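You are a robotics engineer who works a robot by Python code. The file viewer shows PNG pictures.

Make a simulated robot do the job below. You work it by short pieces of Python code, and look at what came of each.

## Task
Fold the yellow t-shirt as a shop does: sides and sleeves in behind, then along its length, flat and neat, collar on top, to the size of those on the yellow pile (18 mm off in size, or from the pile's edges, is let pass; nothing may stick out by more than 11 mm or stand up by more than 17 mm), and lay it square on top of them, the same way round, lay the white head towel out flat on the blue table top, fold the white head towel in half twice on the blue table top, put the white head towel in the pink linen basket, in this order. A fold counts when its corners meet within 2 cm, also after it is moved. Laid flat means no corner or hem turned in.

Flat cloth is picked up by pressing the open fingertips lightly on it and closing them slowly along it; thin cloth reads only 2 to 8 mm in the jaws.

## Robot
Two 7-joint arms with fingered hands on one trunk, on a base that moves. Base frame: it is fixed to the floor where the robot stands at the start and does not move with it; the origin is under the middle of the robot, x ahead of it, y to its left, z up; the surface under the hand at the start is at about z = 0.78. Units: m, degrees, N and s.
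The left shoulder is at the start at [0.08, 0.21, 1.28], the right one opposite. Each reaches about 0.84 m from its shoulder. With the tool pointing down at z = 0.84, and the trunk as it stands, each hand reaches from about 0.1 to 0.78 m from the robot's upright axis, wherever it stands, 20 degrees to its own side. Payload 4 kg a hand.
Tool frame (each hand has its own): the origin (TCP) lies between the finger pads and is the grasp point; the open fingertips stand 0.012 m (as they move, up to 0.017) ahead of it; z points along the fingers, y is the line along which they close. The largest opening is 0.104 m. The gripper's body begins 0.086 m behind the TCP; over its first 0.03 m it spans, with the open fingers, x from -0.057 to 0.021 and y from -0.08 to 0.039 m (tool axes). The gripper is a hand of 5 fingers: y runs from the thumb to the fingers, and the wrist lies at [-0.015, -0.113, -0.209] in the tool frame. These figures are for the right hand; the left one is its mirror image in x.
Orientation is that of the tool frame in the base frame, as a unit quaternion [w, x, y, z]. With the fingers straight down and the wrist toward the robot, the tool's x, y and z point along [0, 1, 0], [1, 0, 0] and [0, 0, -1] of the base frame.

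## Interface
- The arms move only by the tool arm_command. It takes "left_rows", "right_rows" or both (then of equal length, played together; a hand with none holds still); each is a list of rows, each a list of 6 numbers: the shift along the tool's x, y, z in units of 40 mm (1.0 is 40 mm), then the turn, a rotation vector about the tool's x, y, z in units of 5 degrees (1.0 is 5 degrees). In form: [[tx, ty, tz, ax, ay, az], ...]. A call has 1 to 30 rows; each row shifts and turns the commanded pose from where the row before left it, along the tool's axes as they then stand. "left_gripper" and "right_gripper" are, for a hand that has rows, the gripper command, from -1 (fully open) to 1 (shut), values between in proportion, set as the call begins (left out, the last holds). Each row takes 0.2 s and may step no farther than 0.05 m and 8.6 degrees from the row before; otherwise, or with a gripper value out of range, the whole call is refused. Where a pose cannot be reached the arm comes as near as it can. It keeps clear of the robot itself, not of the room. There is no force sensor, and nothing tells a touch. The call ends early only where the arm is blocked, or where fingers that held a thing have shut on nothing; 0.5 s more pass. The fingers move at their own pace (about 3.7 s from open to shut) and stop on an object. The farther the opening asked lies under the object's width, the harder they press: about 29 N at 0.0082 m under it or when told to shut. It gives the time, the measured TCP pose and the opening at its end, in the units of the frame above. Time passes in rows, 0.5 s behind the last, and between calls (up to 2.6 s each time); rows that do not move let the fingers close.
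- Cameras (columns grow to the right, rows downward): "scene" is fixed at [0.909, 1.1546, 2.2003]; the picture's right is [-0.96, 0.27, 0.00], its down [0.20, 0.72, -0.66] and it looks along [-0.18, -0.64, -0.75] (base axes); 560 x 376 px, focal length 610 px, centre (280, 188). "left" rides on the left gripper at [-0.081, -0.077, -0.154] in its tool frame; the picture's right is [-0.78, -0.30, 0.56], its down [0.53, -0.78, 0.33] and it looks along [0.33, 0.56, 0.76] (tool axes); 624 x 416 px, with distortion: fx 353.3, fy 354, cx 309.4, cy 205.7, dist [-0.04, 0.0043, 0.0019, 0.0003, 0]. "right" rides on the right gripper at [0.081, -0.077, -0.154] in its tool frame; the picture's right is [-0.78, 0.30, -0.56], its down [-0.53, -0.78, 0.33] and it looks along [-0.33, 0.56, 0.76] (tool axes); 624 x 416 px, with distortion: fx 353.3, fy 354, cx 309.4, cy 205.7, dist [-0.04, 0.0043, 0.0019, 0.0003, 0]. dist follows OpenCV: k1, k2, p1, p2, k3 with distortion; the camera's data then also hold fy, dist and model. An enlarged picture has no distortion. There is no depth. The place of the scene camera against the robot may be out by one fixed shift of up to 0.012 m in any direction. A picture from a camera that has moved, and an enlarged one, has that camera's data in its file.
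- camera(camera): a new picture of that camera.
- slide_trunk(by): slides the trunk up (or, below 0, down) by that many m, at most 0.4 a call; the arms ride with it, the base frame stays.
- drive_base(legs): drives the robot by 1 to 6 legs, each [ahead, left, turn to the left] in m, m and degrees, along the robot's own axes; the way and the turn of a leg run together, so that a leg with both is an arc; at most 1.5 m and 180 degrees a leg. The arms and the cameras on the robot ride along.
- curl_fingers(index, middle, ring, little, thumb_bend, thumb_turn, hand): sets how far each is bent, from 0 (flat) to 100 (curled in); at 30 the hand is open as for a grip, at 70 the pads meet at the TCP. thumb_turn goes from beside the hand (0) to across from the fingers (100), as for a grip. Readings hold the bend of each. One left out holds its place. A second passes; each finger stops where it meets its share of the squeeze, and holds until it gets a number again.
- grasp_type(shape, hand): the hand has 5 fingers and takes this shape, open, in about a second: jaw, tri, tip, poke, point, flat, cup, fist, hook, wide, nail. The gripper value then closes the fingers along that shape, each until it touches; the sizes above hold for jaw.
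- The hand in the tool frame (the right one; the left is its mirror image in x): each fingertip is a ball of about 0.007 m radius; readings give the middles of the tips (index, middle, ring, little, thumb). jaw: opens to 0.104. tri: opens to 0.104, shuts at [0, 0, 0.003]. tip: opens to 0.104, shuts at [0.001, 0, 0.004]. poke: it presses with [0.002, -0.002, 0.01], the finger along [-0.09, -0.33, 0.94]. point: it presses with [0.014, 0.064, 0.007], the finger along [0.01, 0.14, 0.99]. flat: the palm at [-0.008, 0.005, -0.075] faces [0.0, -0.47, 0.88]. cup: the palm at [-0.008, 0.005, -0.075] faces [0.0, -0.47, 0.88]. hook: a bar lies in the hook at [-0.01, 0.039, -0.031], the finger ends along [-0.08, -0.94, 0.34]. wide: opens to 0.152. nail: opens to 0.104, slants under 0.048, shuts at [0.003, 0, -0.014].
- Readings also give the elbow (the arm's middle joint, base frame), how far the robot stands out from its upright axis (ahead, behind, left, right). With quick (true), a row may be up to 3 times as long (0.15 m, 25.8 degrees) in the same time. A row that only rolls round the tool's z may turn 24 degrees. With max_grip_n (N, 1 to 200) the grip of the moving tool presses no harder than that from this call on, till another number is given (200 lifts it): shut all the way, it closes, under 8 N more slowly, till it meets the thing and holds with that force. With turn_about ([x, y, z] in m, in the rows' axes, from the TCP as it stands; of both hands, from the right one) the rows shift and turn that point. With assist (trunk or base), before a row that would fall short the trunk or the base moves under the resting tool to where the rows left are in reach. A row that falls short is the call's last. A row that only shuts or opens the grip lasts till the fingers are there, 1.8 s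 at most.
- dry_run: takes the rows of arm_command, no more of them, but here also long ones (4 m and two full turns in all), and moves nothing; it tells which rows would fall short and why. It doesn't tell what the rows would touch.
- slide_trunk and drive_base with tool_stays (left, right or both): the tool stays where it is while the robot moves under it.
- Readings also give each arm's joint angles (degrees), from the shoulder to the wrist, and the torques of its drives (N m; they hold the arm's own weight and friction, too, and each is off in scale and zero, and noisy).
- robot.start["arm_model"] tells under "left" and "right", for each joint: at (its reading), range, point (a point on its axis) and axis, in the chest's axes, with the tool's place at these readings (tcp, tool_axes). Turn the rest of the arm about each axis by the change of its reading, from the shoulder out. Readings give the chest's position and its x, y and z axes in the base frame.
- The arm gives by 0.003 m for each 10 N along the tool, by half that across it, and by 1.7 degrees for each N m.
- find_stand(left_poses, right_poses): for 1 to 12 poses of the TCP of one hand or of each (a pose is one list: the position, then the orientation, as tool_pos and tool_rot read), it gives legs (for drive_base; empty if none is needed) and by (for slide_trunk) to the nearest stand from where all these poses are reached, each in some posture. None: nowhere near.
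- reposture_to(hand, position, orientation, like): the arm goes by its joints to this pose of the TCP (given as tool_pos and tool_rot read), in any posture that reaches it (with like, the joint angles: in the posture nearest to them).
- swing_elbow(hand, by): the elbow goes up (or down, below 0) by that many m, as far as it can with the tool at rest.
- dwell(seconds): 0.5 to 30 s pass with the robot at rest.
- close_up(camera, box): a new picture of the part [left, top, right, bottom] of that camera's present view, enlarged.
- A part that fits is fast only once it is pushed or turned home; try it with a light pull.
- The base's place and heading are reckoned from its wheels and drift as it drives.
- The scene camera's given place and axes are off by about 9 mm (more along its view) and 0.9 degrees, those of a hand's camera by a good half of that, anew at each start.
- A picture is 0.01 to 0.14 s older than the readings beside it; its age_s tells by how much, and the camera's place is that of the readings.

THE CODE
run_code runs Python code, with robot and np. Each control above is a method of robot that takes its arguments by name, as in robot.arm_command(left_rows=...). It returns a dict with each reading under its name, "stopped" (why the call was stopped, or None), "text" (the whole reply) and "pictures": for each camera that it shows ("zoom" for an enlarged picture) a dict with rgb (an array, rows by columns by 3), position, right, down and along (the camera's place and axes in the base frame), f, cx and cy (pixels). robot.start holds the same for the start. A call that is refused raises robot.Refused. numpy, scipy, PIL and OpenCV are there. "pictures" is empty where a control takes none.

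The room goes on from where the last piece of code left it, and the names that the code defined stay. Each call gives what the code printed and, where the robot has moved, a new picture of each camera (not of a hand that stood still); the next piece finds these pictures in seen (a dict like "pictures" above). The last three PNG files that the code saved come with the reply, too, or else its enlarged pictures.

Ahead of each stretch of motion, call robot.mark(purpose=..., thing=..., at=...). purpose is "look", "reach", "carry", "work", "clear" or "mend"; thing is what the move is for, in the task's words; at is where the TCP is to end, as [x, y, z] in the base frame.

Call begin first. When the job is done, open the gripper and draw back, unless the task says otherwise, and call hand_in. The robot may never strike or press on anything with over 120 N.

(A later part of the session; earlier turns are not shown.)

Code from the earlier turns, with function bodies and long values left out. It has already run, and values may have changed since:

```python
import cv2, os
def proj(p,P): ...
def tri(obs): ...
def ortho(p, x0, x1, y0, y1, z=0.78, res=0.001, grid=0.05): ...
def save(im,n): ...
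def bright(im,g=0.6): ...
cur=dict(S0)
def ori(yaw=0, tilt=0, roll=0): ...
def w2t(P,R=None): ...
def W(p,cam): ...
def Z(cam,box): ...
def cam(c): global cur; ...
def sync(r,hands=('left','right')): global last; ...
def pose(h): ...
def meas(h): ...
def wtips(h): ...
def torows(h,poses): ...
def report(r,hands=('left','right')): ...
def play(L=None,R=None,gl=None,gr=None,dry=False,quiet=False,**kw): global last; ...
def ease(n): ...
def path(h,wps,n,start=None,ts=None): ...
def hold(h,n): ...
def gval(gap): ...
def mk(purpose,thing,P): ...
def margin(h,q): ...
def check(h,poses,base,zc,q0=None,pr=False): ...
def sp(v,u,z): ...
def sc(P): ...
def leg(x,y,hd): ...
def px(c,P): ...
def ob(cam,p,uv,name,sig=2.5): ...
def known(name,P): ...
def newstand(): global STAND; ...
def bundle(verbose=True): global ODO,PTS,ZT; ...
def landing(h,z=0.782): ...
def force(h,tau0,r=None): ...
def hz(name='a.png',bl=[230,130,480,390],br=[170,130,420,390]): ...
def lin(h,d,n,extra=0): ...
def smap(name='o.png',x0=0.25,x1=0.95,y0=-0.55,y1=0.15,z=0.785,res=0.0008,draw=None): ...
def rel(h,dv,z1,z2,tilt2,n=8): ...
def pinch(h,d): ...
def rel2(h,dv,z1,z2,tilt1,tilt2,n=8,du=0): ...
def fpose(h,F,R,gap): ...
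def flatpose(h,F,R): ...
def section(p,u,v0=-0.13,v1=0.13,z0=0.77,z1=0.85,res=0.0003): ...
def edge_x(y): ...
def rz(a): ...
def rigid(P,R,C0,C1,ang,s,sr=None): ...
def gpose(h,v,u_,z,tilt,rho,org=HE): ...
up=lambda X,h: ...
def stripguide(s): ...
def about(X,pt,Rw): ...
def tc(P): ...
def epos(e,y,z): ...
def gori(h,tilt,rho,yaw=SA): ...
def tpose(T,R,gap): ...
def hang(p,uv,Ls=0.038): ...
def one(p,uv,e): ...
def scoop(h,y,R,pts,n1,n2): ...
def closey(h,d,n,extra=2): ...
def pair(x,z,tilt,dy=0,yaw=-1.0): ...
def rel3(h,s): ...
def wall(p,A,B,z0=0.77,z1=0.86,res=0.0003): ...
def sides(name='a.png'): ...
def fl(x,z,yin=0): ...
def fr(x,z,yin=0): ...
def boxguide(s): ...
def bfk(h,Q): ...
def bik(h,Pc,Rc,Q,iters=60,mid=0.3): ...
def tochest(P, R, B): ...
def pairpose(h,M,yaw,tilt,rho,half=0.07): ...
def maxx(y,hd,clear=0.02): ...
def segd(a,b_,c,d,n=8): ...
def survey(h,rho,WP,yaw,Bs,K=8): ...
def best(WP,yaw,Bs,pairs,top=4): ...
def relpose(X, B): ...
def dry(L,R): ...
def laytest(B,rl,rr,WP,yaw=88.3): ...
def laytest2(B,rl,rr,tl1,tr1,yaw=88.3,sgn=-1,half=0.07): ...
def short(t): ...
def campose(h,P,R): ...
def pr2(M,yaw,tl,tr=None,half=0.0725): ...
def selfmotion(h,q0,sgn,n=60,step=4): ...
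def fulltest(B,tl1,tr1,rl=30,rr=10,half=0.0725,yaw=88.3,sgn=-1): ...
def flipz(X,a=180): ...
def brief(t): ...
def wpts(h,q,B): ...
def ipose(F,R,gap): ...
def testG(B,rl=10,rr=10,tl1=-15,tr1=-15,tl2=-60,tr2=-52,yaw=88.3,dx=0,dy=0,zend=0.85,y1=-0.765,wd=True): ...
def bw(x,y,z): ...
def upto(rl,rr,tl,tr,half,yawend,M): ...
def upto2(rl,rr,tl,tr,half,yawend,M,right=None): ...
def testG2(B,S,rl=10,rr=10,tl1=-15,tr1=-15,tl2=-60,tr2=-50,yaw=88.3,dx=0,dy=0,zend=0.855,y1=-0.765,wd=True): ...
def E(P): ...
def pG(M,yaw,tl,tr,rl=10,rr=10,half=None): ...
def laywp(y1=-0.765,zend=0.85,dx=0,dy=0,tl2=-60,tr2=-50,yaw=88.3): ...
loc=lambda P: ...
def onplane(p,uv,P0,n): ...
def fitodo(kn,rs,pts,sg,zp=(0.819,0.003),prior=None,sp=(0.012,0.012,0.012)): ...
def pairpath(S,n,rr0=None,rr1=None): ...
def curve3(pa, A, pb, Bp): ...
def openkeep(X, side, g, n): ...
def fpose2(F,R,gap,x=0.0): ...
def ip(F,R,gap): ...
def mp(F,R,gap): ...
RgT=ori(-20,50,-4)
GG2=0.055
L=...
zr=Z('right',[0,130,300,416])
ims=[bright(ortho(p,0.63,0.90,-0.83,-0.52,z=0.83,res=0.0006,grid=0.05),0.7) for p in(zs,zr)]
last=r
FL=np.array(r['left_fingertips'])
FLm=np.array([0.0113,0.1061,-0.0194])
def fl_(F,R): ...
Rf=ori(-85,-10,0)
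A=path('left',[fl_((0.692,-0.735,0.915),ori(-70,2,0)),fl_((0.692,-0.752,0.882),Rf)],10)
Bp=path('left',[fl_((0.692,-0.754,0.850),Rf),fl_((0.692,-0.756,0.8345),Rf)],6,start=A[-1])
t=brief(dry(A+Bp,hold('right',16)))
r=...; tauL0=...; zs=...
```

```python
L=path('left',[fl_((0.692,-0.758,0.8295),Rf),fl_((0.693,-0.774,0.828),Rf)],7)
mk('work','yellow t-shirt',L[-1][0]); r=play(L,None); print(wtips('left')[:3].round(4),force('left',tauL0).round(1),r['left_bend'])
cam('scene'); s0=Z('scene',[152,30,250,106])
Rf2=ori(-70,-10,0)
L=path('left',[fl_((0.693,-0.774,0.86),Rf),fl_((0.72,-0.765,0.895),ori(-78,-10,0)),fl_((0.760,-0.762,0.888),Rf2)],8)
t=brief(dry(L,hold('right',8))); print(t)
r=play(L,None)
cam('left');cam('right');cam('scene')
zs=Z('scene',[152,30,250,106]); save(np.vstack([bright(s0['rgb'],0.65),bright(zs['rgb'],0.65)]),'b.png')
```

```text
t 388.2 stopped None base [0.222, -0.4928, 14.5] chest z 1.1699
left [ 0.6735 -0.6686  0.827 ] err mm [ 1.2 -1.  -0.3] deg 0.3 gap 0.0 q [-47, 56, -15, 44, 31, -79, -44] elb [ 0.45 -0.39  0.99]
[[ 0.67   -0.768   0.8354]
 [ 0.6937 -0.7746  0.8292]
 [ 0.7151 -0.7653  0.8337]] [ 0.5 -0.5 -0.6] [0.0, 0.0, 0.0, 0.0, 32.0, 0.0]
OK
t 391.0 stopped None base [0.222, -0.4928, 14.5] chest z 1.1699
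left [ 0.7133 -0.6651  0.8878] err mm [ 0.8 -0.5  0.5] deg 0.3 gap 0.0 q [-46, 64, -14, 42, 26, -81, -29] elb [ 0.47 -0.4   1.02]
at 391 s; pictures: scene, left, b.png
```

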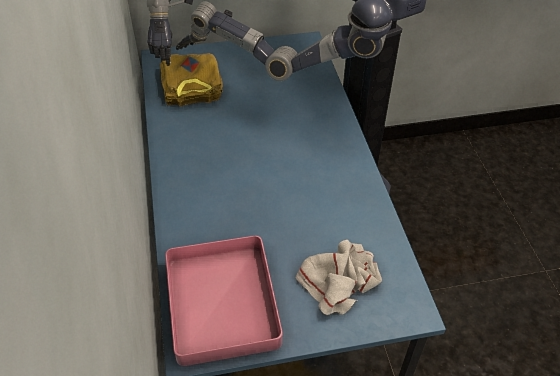

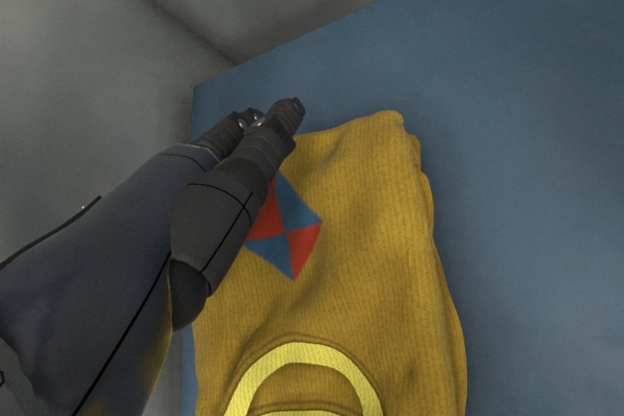

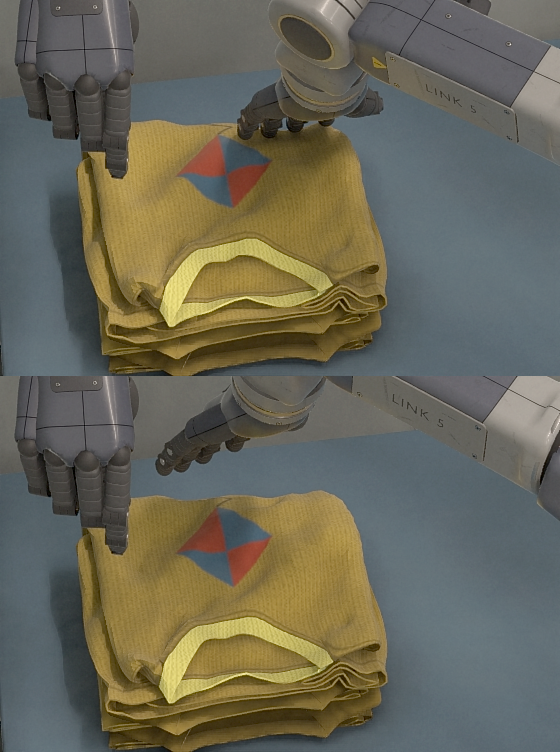

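```python
zl=Z('left',[280,90,480,230]); save(bright(zl['rgb'],0.6),'a.png')
zs=Z('scene',[160,45,230,105]); save(bright(zs['rgb'],0.6),'b.png')
pl=W(cur['left'],'left'); zr=Z('right',[0,130,300,416])
ims=[bright(ortho(p,0.63,0.90,-0.83,-0.52,z=0.84,res=0.0006,grid=0.05),0.7) for p in(zs,pl)]
ims.append(bright(ortho(zr,0.63,0.90,-0.83,-0.52,z=0.84,res=0.0006,grid=0.05),0.7))
save(np.vstack([np.hstack(ims[:2]),np.hstack([ims[2],0*ims[2]])]),'c.png'); print(pl['position'])
```

```text
[ 0.61969465 -0.64879038  1.05435926]
at 391 s; pictures: a.png, b.png, c.png
```

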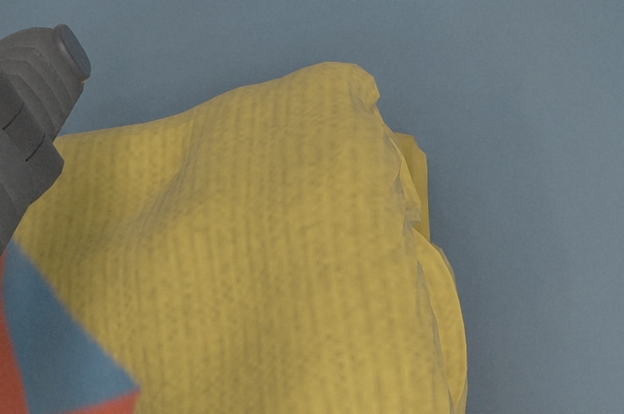

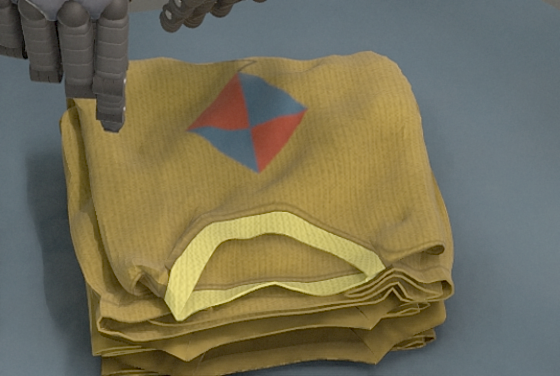

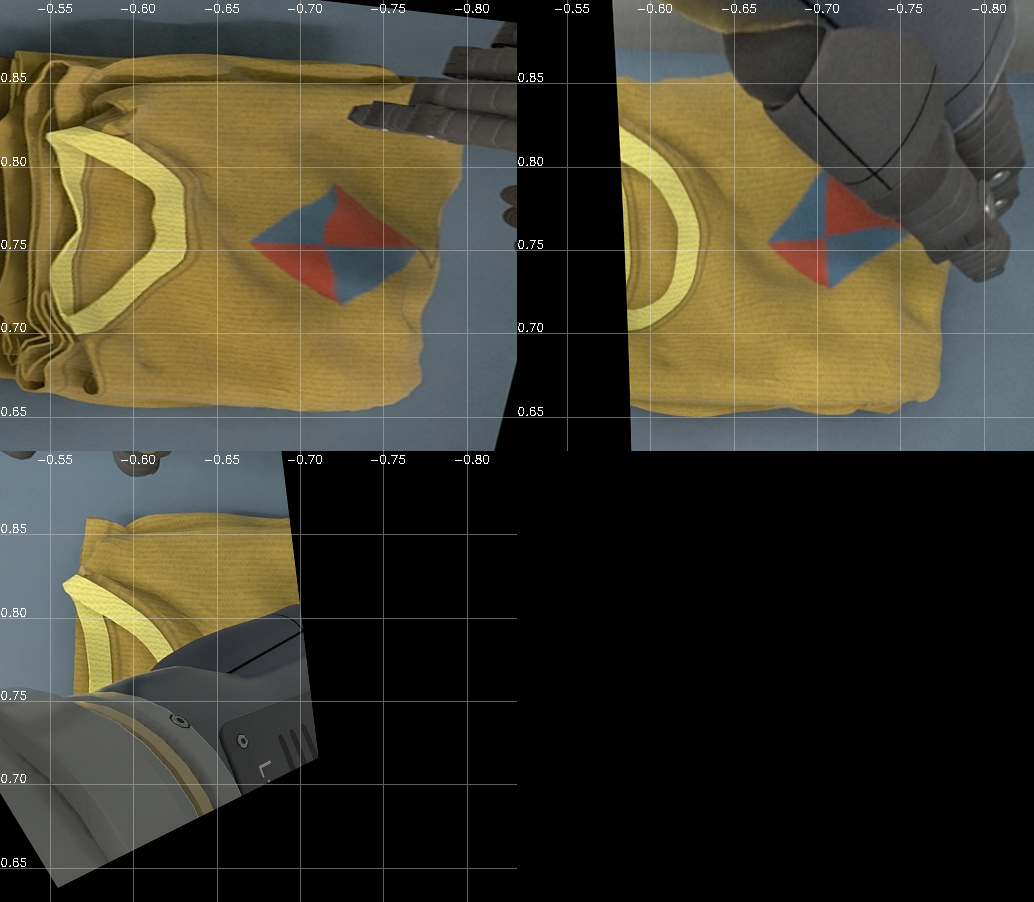

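```python
def pat(F,R,zlo,zhi=0.878,n0=6,nd=4,nu=3,start=None,via=None):
    top=fl_((F[0],F[1],zhi),R); a=path('left',([via] if via else [])+[top],n0,start=start)
    d=path('left',[fl_((F[0],F[1],zlo),R)],nd,start=a[-1]); return a,d+[d[-1]],top
Ra=ori(-62,20,0); Rb=ori(-50,20,0)
a,d,top=pat((0.762,-0.772),Ra,0.8285)
Rr=path('right',[(np.array([0.825,-0.66,1.03]),ori(85,-32,0))],len(a)+4)
t=brief(dry(a+d,Rr)); print(t)
if t=='OK':
    mk('work','yellow t-shirt',d[-1][0]); play(a+d,Rr,quiet=True); print(wtips('left').round(4),last['left_bend'],last['left_joint torques'],meas('left')[0]-pose('left')[0])
    a,d2,top2=pat((0.826,-0.778),Rb,0.8275,via=top,n0=8)
    t=brief(dry(a+d2,None)); print(t)
    if t=='OK':
        mk('work','yellow t-shirt',d2[-1][0]); r=play(a+d2,None); print(wtips('left').round(4),last['left_bend'],last['left_joint torques'])
    cam('left');cam('right');cam('scene')
    zs=Z('scene',[152,30,250,106]); save(bright(zs['rgb'],0.65),'b.png')
```

```text
Traceback (most recent call last):
  File "code199", line 7, in <module>
    t=brief(dry(a+d,Rr)); print(t)
            ~~~^^^^^^^^
  File "code89", line 10, in dry
    t=robot.dry_run(**a)['text']; return ' | '.join(l[:330] for l in t.split('\n') if 'fingertips' not in l)
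      ~~~~~~~~~~~~~^^^^^
Refused: give rows for one hand, or as many for the one as for the other
at 391 s; pictures: none, as the robot has not moved
```

```python
Rr=path('right',[(np.array([0.825,-0.66,1.03]),ori(85,-32,0))],len(a+d))
t=brief(dry(a+d,Rr)); print(t)
if t=='OK':
    mk('work','yellow t-shirt',d[-1][0]); play(a+d,Rr,quiet=True); print(wtips('left').round(4),last['left_bend'],last['left_joint torques'],meas('left')[0]-pose('left')[0])
    a,d2,top2=pat((0.826,-0.778),Rb,0.8275,via=top,n0=8)
    t=brief(dry(a+d2,None)); print(t)
    if t=='OK':
        mk('work','yellow t-shirt',d2[-1][0]); r=play(a+d2,None); print(wtips('left').round(4),last['left_bend'],last['left_joint torques'])
    cam('left');cam('right');cam('scene')
    zs=Z('scene',[152,30,250,106]); save(bright(zs['rgb'],0.65),'b.png')
```

```text
OK
[[ 0.7365 -0.773   0.8309]
 [ 0.7619 -0.7716  0.8299]
 [ 0.7771 -0.7545  0.8305]
 [ 0.785  -0.722   0.8343]
 [ 0.6896 -0.7478  0.838 ]] [0.0, 1.0, 0.0, 0.0, 32.0, 0.0] [0.1, 12.29, 0.4, 6.44, 0.29, 0.55, 0.0] [ 0.00081048 -0.00021966  0.00041837]
OK
t 396.7 stopped None base [0.222, -0.4928, 14.5] chest z 1.17
left [ 0.7578 -0.7149  0.7734] err mm [ 0.3 -1.   0.4] deg 0.4 gap 0.0959 q [-49, 44, -7, 41, 25, -29, -24] elb [ 0.41 -0.38  0.94]
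[[ 0.8002 -0.7861  0.8295]
 [ 0.8251 -0.7785  0.8291]
 [ 0.8366 -0.7587  0.8296]
 [ 0.8377 -0.7252  0.8332]
 [ 0.75   -0.7683  0.8371]] [1.0, 1.0, 0.0, 0.0, 71.0, 0.0] [-0.21, 13.95, 0.33, 6.59, 0.18, 0.74, 0.0]
at 397 s; pictures: scene, right, left, b.png
```

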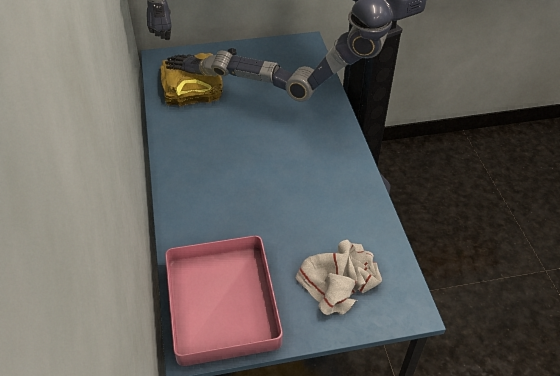

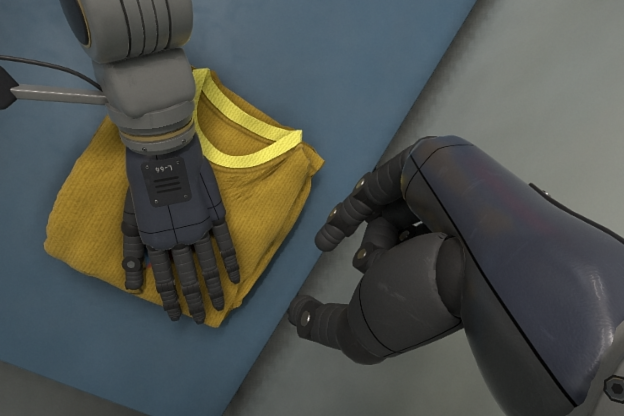

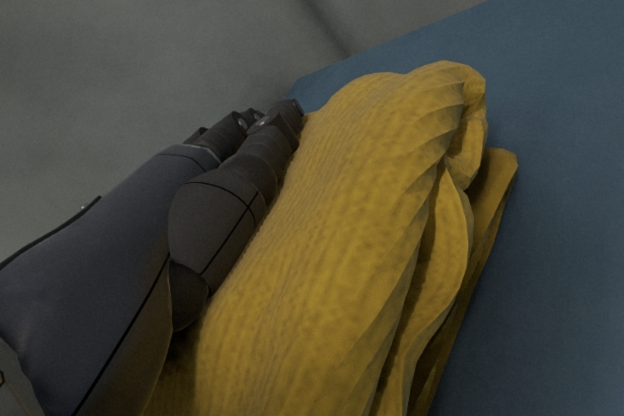

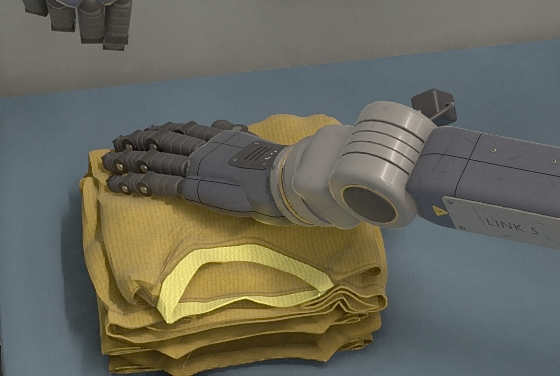

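```python
tauL0=list(last['left_joint torques'])
L=lin('left',[0,0,-0.005],2,1); r=play(L,None); print(wtips('left')[:,2].round(4),force('left',tauL0).round(1),r['left_bend'],r['left_joint torques'])
```

```text
t 397.9 stopped None base [0.222, -0.4928, 14.5] chest z 1.1699
left [ 0.7575 -0.7144  0.7685] err mm [ 0.  -0.5  0.5] deg 0.4 gap 0.0959 q [-49, 44, -7, 40, 26, -28, -25] elb [ 0.41 -0.37  0.94]
[0.8246 0.8241 0.8262 0.8282 0.8327] [-1.3  1.5  1.8] [0.0, 1.0, 0.0, 0.0, 72.0, 0.0] [-0.06, 13.68, 0.42, 5.92, 0.13, 0.56, -0.02]
at 398 s; pictures: scene, left
```

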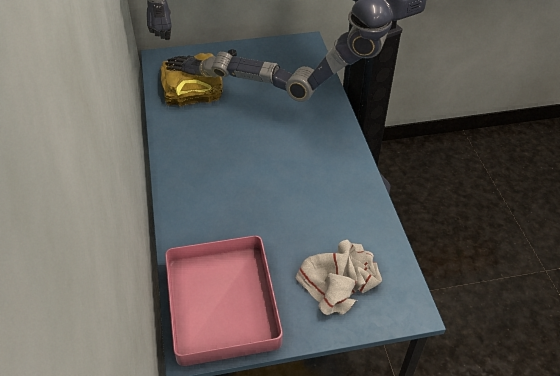

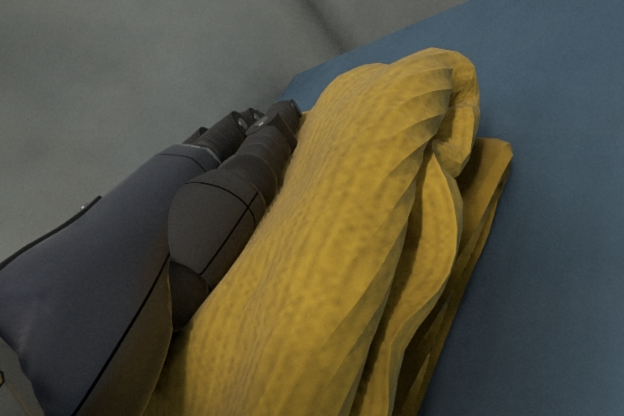

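```python
Rc=ori(-88,22,0)
L=path('left',[fl_((0.826,-0.778,0.872),Rb),fl_((0.76,-0.772,0.895),ori(-68,21,0)),fl_((0.692,-0.762,0.895),Rc)],11)
t=brief(dry(L,None)); print(t)
mk('work','yellow t-shirt',L[-1][0]); r=play(L,None)
cam('left');cam('right');cam('scene')
zs=Z('scene',[155,40,240,106]); save(bright(zs['rgb'],0.65),'b.png')
zr=Z('right',[20,50,350,350]); save(bright(zr['rgb'],0.6),'a.png')
```

```text
OK
t 401.8 stopped None base [0.222, -0.4928, 14.5] chest z 1.1699
left [ 0.6777 -0.6713  0.8378] err mm [0.2 0.1 0.5] deg 0.4 gap 0.0959 q [-37, 41, -9, 57, 58, -67, -66] elb [ 0.42 -0.33  0.93]
at 402 s; pictures: scene, left, b.png, a.png
```

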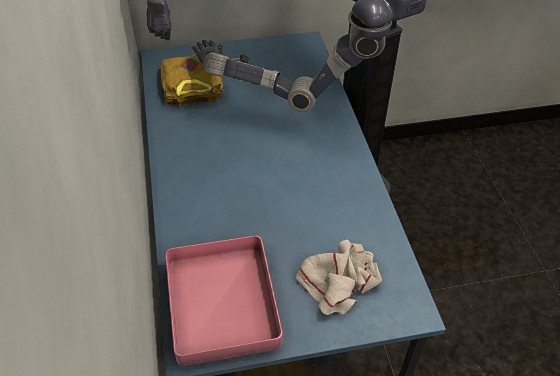

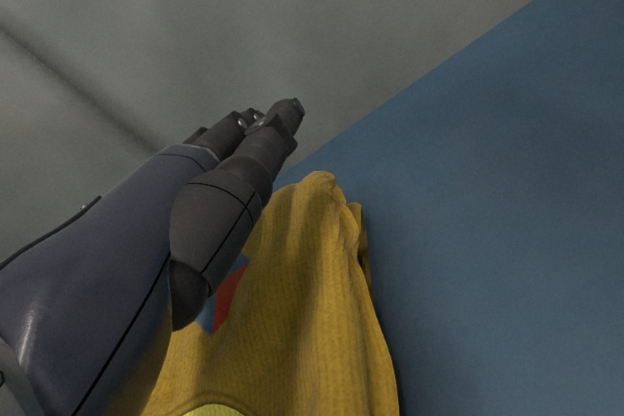

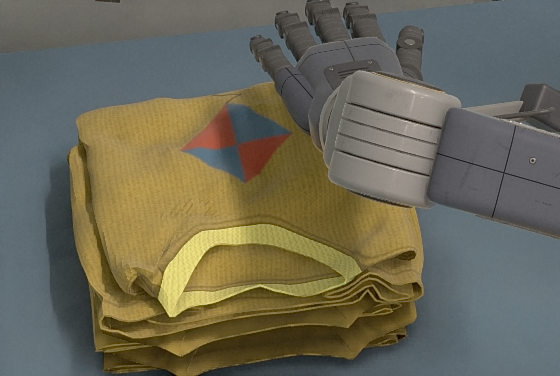

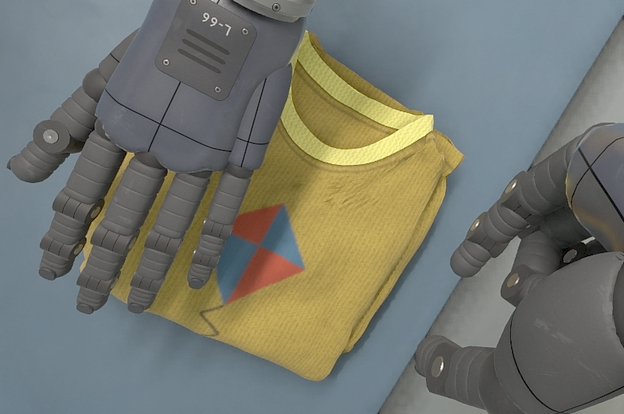

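```python
pl=W(cur['left'],'left')
for nm,o in [('logo c',[(zs,(238,143)),(zr,(257,246))]),('logo collar',[(zs,(246,181)),(zr,(285,204))]),('logo far',[(zs,(181,150)),(zr,(304,268))]),('logo fold',[(zs,(227,102)),(zr,(224,304))]),('logo near',[(zs,(291,130)),(pl,(240,280))]),('tip R',[(zs,(168,317)),(zr,(432,116))]),('far fold corner',[(zs,(80,117)),(zr,(322,378))]),('hem far corner',[(zs,(98,315)),(zr,(463,157))]),('near fold corner',[(pl,(325,173)),(zr,(83,292))])]:
    X,e=tri(o); print(nm,X.round(4),np.round(e,4))
print('front band',curve3(zr,[(305,125),(330,146),(365,148),(400,133)],zs,[(340,268),(300,252),(260,244),(215,245),(195,262),(180,295)]))
ims=[bright(ortho(p,0.63,0.90,-0.83,-0.52,z=0.833,res=0.0006,grid=0.05),0.7) for p in(zs,zr)]
save(np.hstack(ims),'c.png'); print(zr['position'])
```

```text
logo c [ 0.7548 -0.7068  0.8465] [0.0012 0.0012]
logo collar [ 0.7567 -0.6715  0.8425] [0.0022 0.0022]
logo far [ 0.7913 -0.7068  0.8478] [0.0009 0.0009]
logo fold [ 0.7545 -0.754   0.8454] [0.001 0.001]
logo near [ 0.7201 -0.6891  0.8558] [0.006 0.006]
tip R [ 0.8232 -0.5576  0.8351] [0.0013 0.0013]
far fold corner [ 0.8489 -0.7844  0.8292] [0.0009 0.0009]
hem far corner [ 0.8638 -0.5722  0.8332] [0.0005 0.0005]
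near fold corner [ 0.6708 -0.7915  0.8192] [0.0006 0.0006]
front band [(array([ 0.7445, -0.6139,  0.8307]), 0.0), (array([ 0.7675, -0.6186,  0.834 ]), 0.0002), (array([ 0.7897, -0.6072,  0.841 ]), 0.0001), (array([ 0.8087, -0.5827,  0.835 ]), 0.0)]
[ 0.74317177 -0.63832047  1.20203954]
at 402 s; pictures: c.png
```

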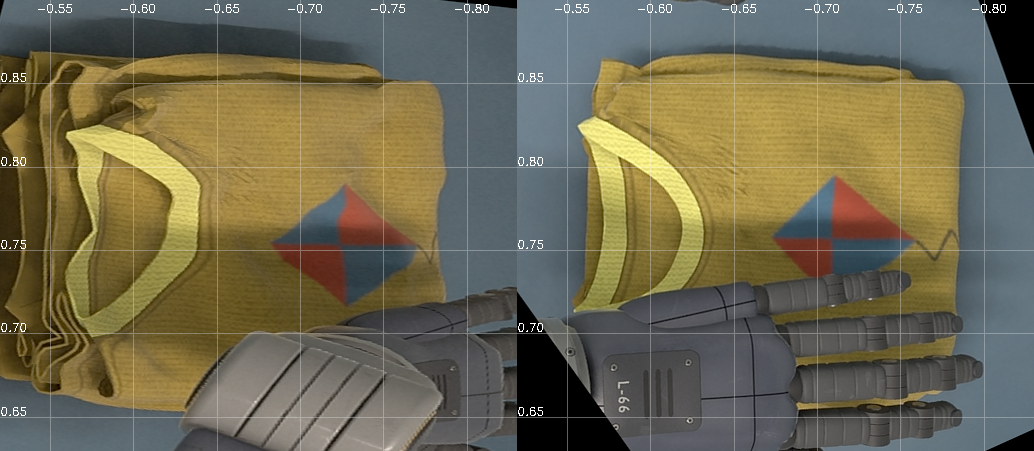

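```python
Rc=ori(-89,26,0)
L=path('left',[fl_((0.686,-0.765,0.868),Rc),fl_((0.690,-0.766,0.846),Rc),fl_((0.699,-0.767,0.829),Rc),fl_((0.701,-0.767,0.8255),Rc)],9); L+=[L[-1]]
t=brief(dry(L,None)); print(t)
tauL0=list(last['left_joint torques'])
mk('work','yellow t-shirt',L[-1][0]); r=play(L,None); print(wtips('left')[:,2].round(4),force('left',tauL0).round(1),r['left_bend'])
cam('left');cam('right');cam('scene')
zs=Z('scene',[155,40,240,106]); save(bright(zs['rgb'],0.65),'b.png')
```

```text
OK
t 404.3 stopped None base [0.222, -0.4928, 14.5] chest z 1.17
left [ 0.6883 -0.6808  0.7631] err mm [ 0.2 -0.4  1.5] deg 0.5 gap 0.0959 q [-39, 43, -5, 36, 69, -60, -88] elb [ 0.42 -0.34  0.94]
[0.828  0.8286 0.8297 0.831  0.8307] [-0.3 -3.1  0.6] [0.0, 0.0, 0.0, 0.0, 70.0, 0.0]
at 405 s; pictures: scene, left, b.png
```

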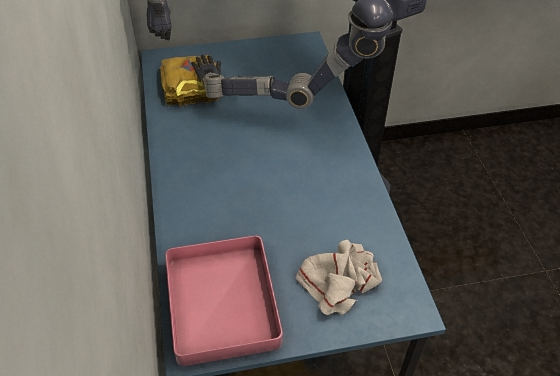

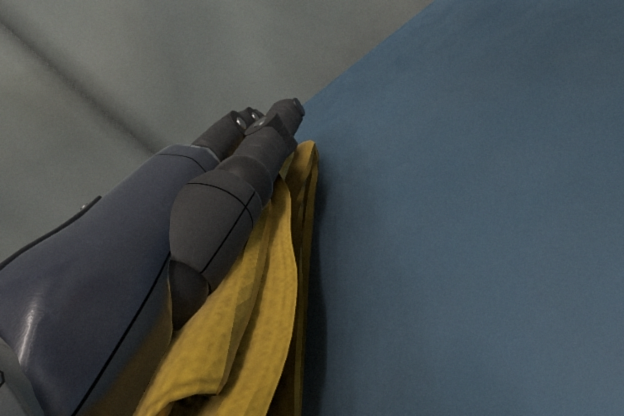

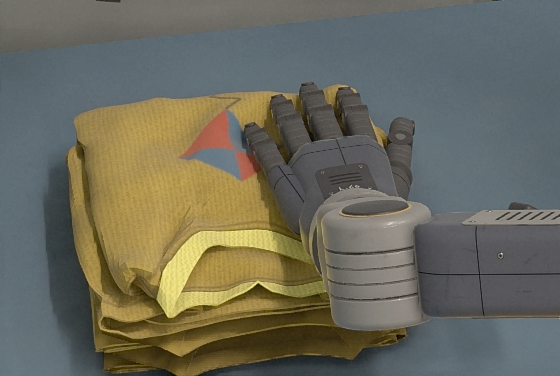

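```python
L=path('left',[fl_((0.702,-0.767,0.868),Rc),fl_((0.675,-0.70,0.91),ori(-75,30,0)),(np.array([0.585,-0.53,0.865]),ori(-42,50,0))],15)
t=brief(dry(L,None)); print(t)
mk('clear','yellow t-shirt',L[-1][0]); r=play(L,None)
r=robot.grasp_type(shape='jaw',hand='left'); last=r
cam('left');cam('right');cam('scene')
zs=Z('scene',[155,40,240,106]); save(bright(zs['rgb'],0.65),'b.png')
zr=Z('right',[20,50,350,350]); 
ims=[bright(ortho(p,0.63,0.90,-0.83,-0.52,z=0.833,res=0.0006,grid=0.05),0.7) for p in(zs,zr)]
save(np.hstack(ims),'c.png')
```

```text
OK
t 408.2 stopped None base [0.222, -0.4928, 14.5] chest z 1.1696
left [ 0.5845 -0.5297  0.8649] err mm [-0.5  0.3 -0.1] deg 0.1 gap 0.0 q [-40, -18, -3, 109, 76, -14, -77] elb [ 0.14 -0.22  0.89]
at 409 s; pictures: scene, left, b.png, c.png
```

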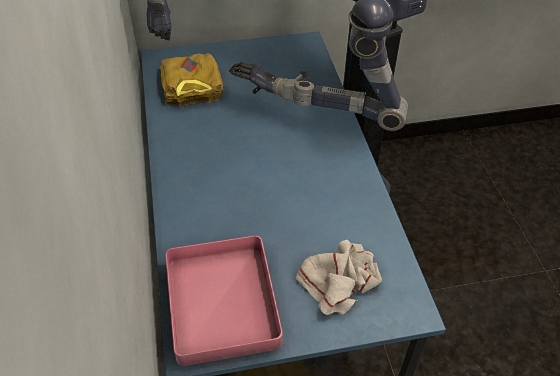

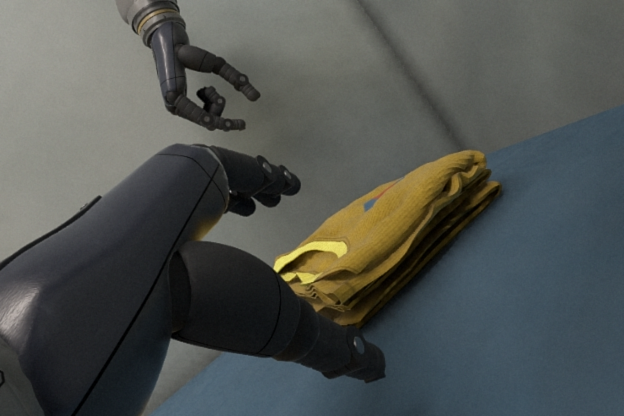

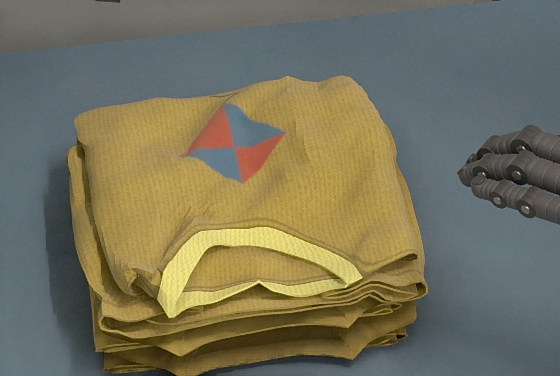

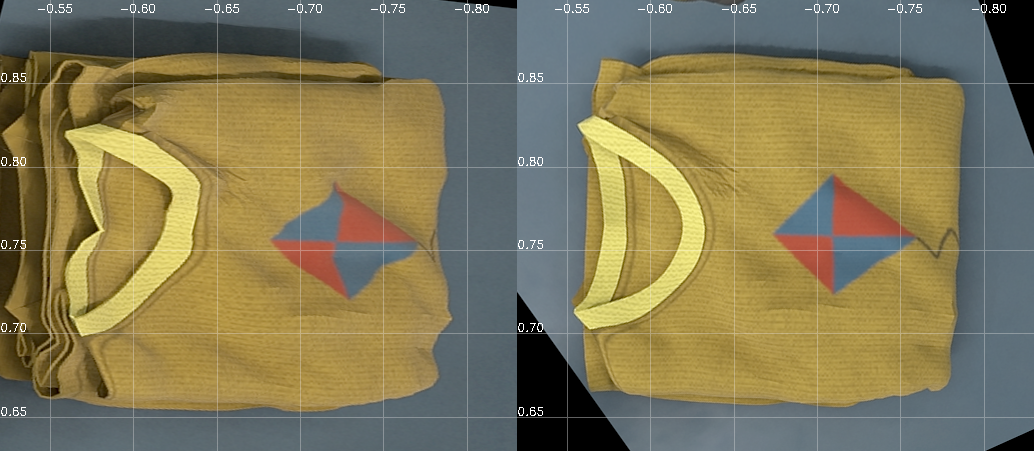

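```python
zl=Z('left',[265,135,515,335]); save(bright(zl['rgb'],0.6),'a.png'); print(zl['position'])
im=wall(zl,np.array([0.66,-0.53,0]),np.array([0.66,-0.81,0]),z0=0.775,z1=0.885,res=0.0003); save(im,'b.png')
# dense heights by a plane sweep between the scene and the right camera
def sweep(pa,pb,x0,x1,y0,y1,zs_,res=0.001,win=11):
    xs=np.arange(x1,x0,-res); ys=np.arange(y1,y0,-res); X,Y=np.meshgrid(xs,ys,indexing='ij'); S=[]
    def g(p): 
        a=cv2.cvtColor(np.ascontiguousarray(p['rgb']),cv2.COLOR_RGB2LAB).astype(np.float32); return cv2.GaussianBlur(a,(0,0),1.0)
    A,Bb=g(pa),g(pb)
    for z in zs_:
        P=np.stack([X,Y,np.full_like(X,z)],-1); I=[]
        for p,im in((pa,A),(pb,Bb)):
            uv=proj(p,P).astype(np.float32); a=cv2.remap(im,uv[...,0],uv[...,1],cv2.INTER_LINEAR); I.append(a-cv2.GaussianBlur(a,(0,0),win))
        f=lambda u:cv2.GaussianBlur(u.sum(-1),(0,0),win*0.7)
        S.append(f(I[0]*I[1])/np.sqrt(f(I[0]**2)*f(I[1]**2)+1e-3))
    S=np.array(S); return xs,ys,np.array(zs_)[S.argmax(0)],S.max(0)
xs,ys,H,Cn=sweep(zs,zr,0.66,0.86,-0.79,-0.56,np.arange(0.82,0.872,0.001),win=8)
np.set_printoptions(linewidth=220)
print('     ',(ys[10::20]*1000).round().astype(int))
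for i in range(10,len(xs),15): print(round(xs[i],3),' '.join(('%4d'%round(H[i,j]*1000) if Cn[i,j]>0.6 else '   .') for j in range(10,len(ys),20)))
```

```text
[ 0.40507377 -0.47785022  0.90802528]
      [-570 -590 -610 -630 -650 -670 -690 -710 -730 -750 -770]
0.85    .    .  845  846  847  845  844  841  837    .  834
0.835    .    .  847  846  856  837  855  842  841  842  834
0.82  842  849  845  840    .    .    .  843  841    .  834
0.805  833  842  848  843  841    .    .    .  843    .  836
0.79  832  872  844    .    .    .  847    .  839  839  834
0.775    .  869    .  839    .  842  846  846  840  839  833
0.76    .  867  831  835  837  841  846  844  849  844    .
0.745  829    .  829  835  839  838  838  843  847  848    .
0.73  829  832  831  833    .  842  842  849  848  846  839
0.715    .  834  832  832    .    .    .    .    .    .  840
0.7    .  836  832  837  833    .    .    .    .    .  835
0.685    .  837    .    .  837  837    .  871  857  820  834
0.67    .    .  848  844  845    .  872  857  854  845  836
at 409 s; pictures: a.png, b.png
```

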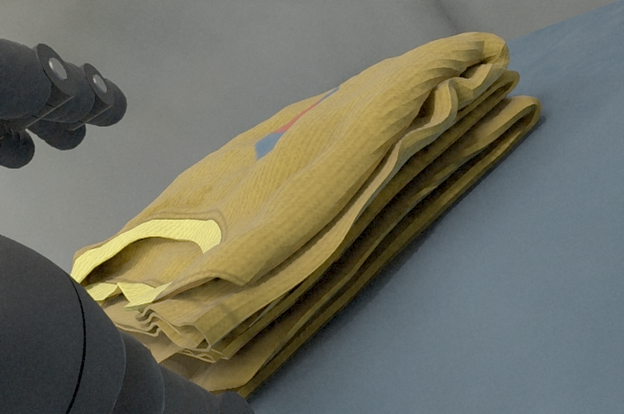

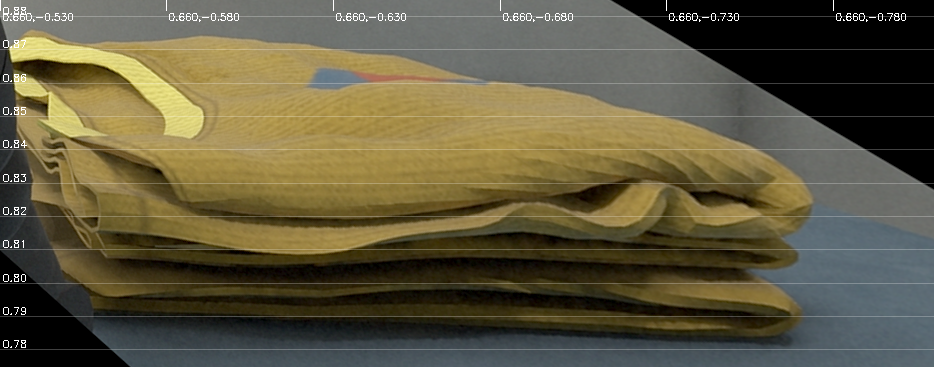

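```python
r=robot.curl_fingers(hand='right',index=60,middle=60,ring=60,little=60,thumb_bend=33,thumb_turn=100); last=r
print(r['right_fingertips'],r['right_bend'])
HK=np.array([-0.011,0.0195,0.008])
def hk(F,R): return (np.array(F)-R.apply(HK),R)
Rh=ori(-2,-22,0)
A=path('right',[(np.array([0.83,-0.66,0.97]),ori(45,-24,0)),hk((0.864,-0.668,0.885),Rh)],16)
A2=path('right',[hk((0.867,-0.668,0.832),Rh),hk((0.838,-0.668,0.830),Rh)],6,start=A[-1])
print(brief(dry(None,A+A2)))
hb=np.array([[x,y,z] for x in(-0.057,0.021) for y,z in((0.039,-0.086),(0.039,-0.116),(0.05,-0.045))]+[[-0.015,-0.113,-0.209]])
for P,R in A[::3]+[A2[2]]:
    Q=P+R.apply(hb); Q[-1,0]+=0.057; print(P.round(3),'wall gap',round(((0.947+0.059*(Q[:,1]+0.8))-Q[:,0]).min(),3))
```

```text
[[0.005, 0.0199, 0.0038], [-0.009, -0.0007, -0.0372], [-0.0263, -0.0063, -0.0442], [-0.0368, -0.0072, -0.0514], [0.0006, -0.0508, 0.0044]] [60.0, 87.0, 89.0, 89.0, 35.0, 98.0]
right 13, 14, 15, 16 [joint 5, 7 at its end (1 is at the shoul] 0.008m 5.0deg
[ 0.825 -0.66   1.026] wall gap 0.058
[ 0.826 -0.66   1.005] wall gap 0.048
[ 0.829 -0.66   0.976] wall gap 0.03
[ 0.835 -0.659  0.944] wall gap 0.021
[ 0.843 -0.658  0.916] wall gap 0.021
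[ 0.849 -0.656  0.9  ] wall gap 0.025
[ 0.852 -0.656  0.851] wall gap 0.022
at 410 s; pictures: scene, right
```

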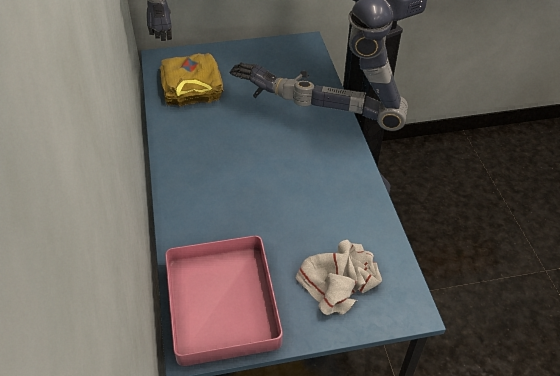

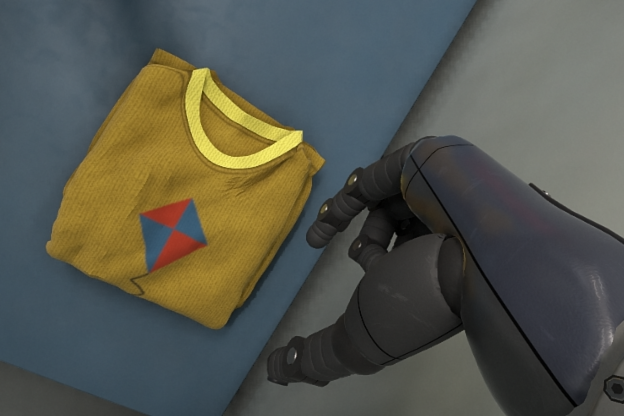

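```python
for yaw,tilt,rho in[(8,-18,0),(14,-16,0),(5,-18,-8),(5,-18,8),(20,-14,0)]:
    Rh=ori(yaw,tilt,rho)
    A=path('right',[(np.array([0.825,-0.66,0.97]),ori(48,-22,0)),hk((0.864,-0.668,0.885),Rh)],16)
    A2=path('right',[hk((0.867,-0.668,0.832),Rh),hk((0.838,-0.668,0.830),Rh)],8,start=A[-1])
    g=[]
    for P,R in A+A2:
        Q=P+R.apply(hb); Q[-1,0]+=0.057; g.append(((0.947+0.059*(Q[:,1]+0.8))-Q[:,0]).min())
    print(yaw,tilt,rho,brief(dry(None,A+A2)),round(min(g),3))
```

```text
8 -18 0 right 14, 15, 16 [joint 5, 7 at its end (1 is at the shoul] 0.004m 2.0deg 0.023
14 -16 0 OK 0.023
5 -18 -8 right 13, 14, 15, 16 [joint 5, 7 at its end (1 is at the shoul] 0.004m 2.0deg 0.026
5 -18 8 right 14, 15, 16 [joint 5, 7 at its end (1 is at the shoul] 0.006m 4.0deg 0.025
20 -14 0 OK 0.025
at 410 s; pictures: scene
```

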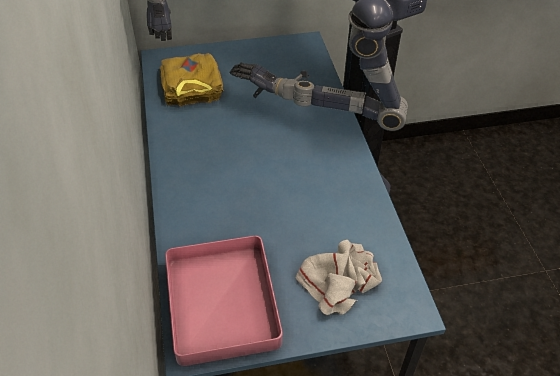

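```python
import inspect
ps=cam('scene'); pl=cam('left'); pr=cam('right')
im=smap('o.png',0.60,0.95,-0.86,-0.48,z=0.835,res=0.0005)
save(np.vstack([pl['rgb'],pr['rgb']]),'h.png')
save(cv2.resize(ps['rgb'],None,fx=2,fy=2,interpolation=cv2.INTER_CUBIC),'s.png')
report(last)
```

```text
t 410.4 stopped None base [0.222, -0.4928, 14.5] chest z 1.1696
left [ 0.5847 -0.53    0.8648] err mm [-0.3  0.  -0.2] deg 0.1 gap 0.1012 q [-40, -18, -3, 109, 76, -14, -77] elb [ 0.14 -0.22  0.89]
right [ 0.8256 -0.6602  1.0298] err mm [ 0.6 -0.2 -0.2] deg 0.4 gap 0.0562 q [44, 97, -79, 65, -85, 99, 132] elb [ 0.6  -0.84  1.2 ]
at 410 s; pictures: o.png, h.png, s.png
```

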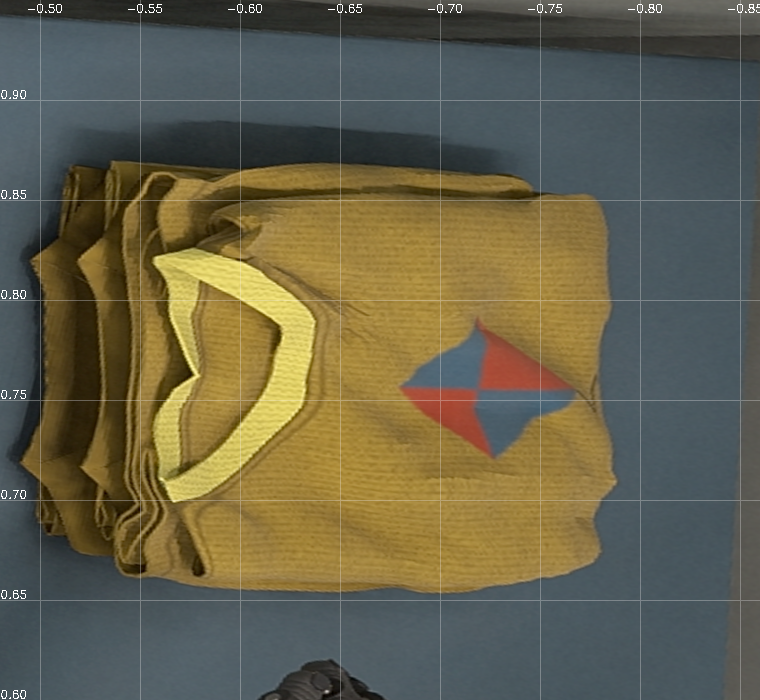

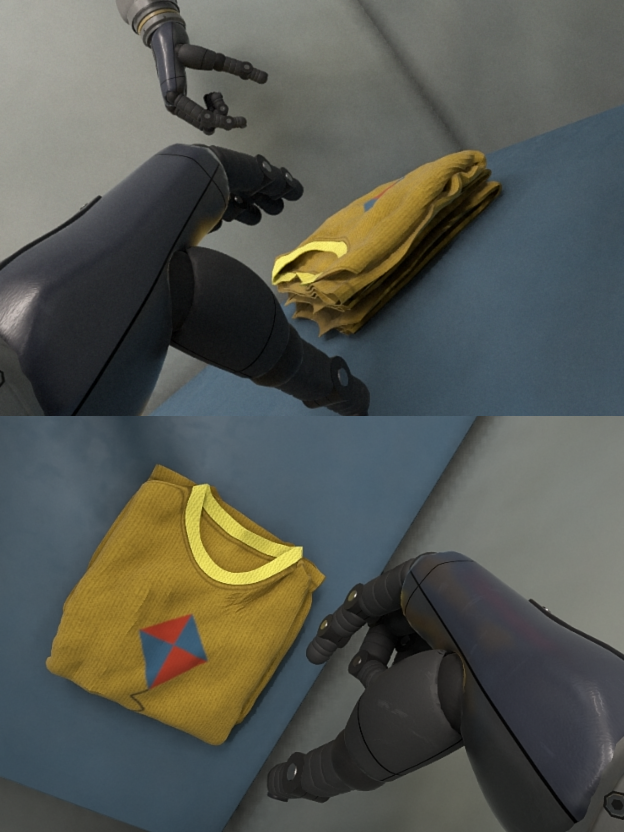

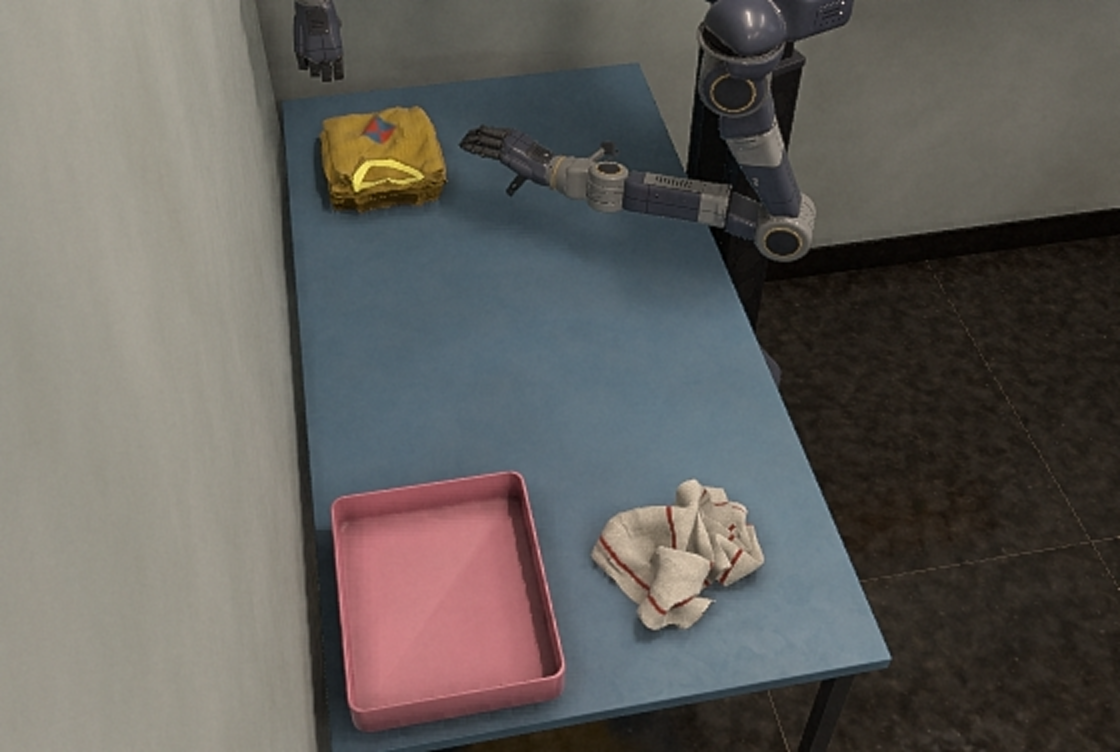

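```python
zr=Z('right',[30,30,350,350])
save(bright(zr['rgb'],0.8),'a.png')
im=ortho(zr,0.62,0.92,-0.83,-0.51,z=0.835,res=0.0004,grid=0.02)
save(bright(im,0.8),'b.png')
zl=Z('left',[260,130,520,350]); save(bright(zl['rgb'],0.7),'c.png')
print(zr['rgb'].shape, zr['position'], zl['position'])
```

```text
(414, 624, 3) [ 0.74307149 -0.63812018  1.20213948] [ 0.40507426 -0.47784982  0.90802546]
at 410 s; pictures: a.png, b.png, c.png
```

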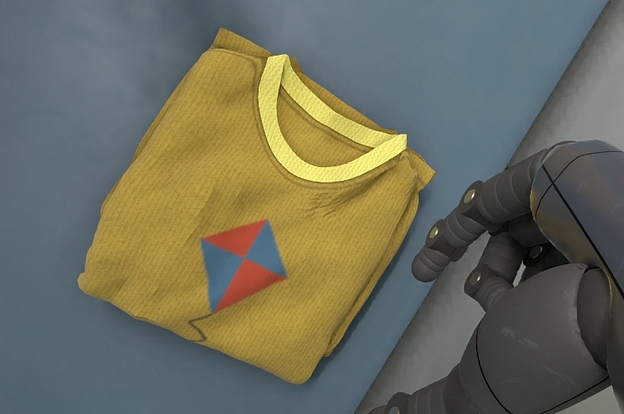

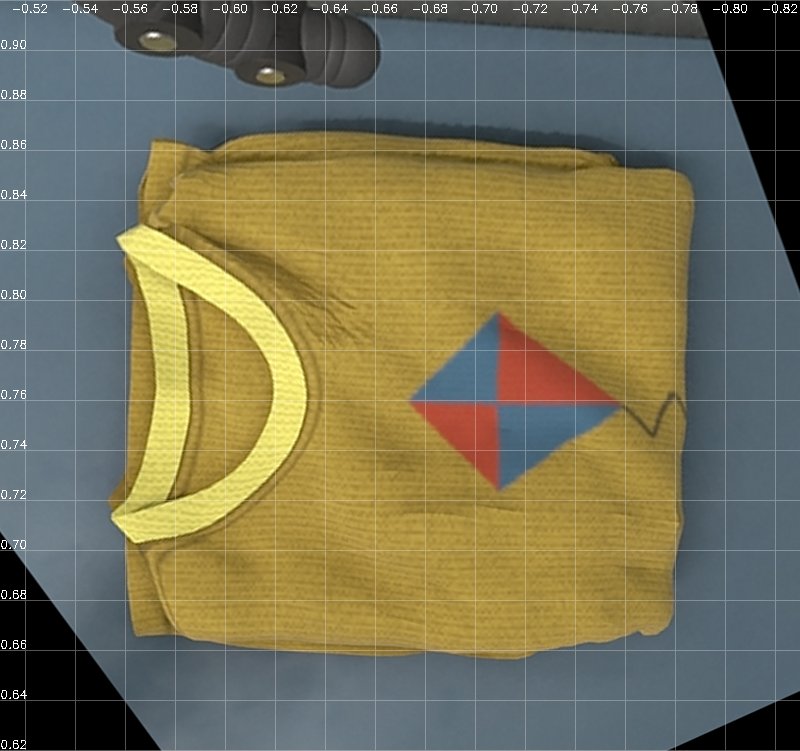

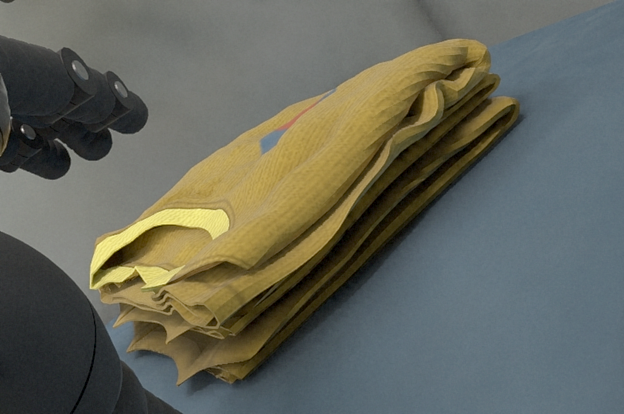

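```python
P,R=meas('right'); T=wtips('right') if len(inspect.signature(wtips).parameters)>=1 else None
print(T)
Tl=R.inv().apply(np.array(T)-P); print(Tl.round(4))
for Rh in (ori(14,-16,0),ori(20,-14,0),ori(8,-20,0),ori(5,-24,0)):
    X=hk((0.867,-0.668,0.832),Rh); print((X[0]+Rh.apply(Tl)).round(3).tolist())
    A=path('right',[(np.array([0.825,-0.66,0.97]),ori(48,-22,0)),hk((0.864,-0.668,0.885),Rh)],16); A2=path('right',[hk((0.867,-0.668,0.832),Rh),hk((0.838,-0.668,0.830),Rh)],8,start=A[-1])
    print(dry(None,A+A2)[:400])
```

```text
[[ 0.82200076 -0.64501276  1.01598579]
 [ 0.83604858 -0.64189221  1.0617491 ]
 [ 0.85314473 -0.64439105  1.07075619]
 [ 0.86382879 -0.64223605  1.07739747]
 [ 0.82102205 -0.70538253  1.05303633]]
[[ 0.005   0.0199  0.0038]
 [-0.009  -0.0007 -0.0372]
 [-0.0263 -0.0063 -0.0442]
 [-0.0368 -0.0072 -0.0514]
 [ 0.0006 -0.0508  0.0044]]
[[0.865, -0.652, 0.836], [0.86, -0.668, 0.881], [0.861, -0.685, 0.889], [0.864, -0.695, 0.896], [0.8, -0.673, 0.855]]
every row is in reach
[[0.863, -0.652, 0.836], [0.858, -0.669, 0.881], [0.861, -0.687, 0.889], [0.865, -0.696, 0.896], [0.8, -0.68, 0.853]]
every row is in reach
[[0.867, -0.652, 0.836], [0.863, -0.667, 0.881], [0.863, -0.684, 0.89], [0.866, -0.694, 0.897], [0.801, -0.666, 0.859]]
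right hand would fall short: row 14, 15, 16 (row 14: joint 5, 7 at its end (1 is at the shoulder); short by 0.004 m and 2.0 degrees; another posture of the arm reaches the last pose; with assist the robot looks for a place from which the rows are in reach)
[[0.868, -0.652, 0.836], [0.867, -0.666, 0.882], [0.866, -0.683, 0.89], [0.869, -0.694, 0.897], [0.803, -0.662, 0.864]]
right hand would fall short: row 14, 15, 16 (row 14: joint 5, 7 at its end (1 is at the shoulder); short by 0.007 m and 4.0 degrees; another posture of the arm reaches the last pose; with assist the robot looks for a place from which the rows are in reach)
at 410 s; pictures: scene
```

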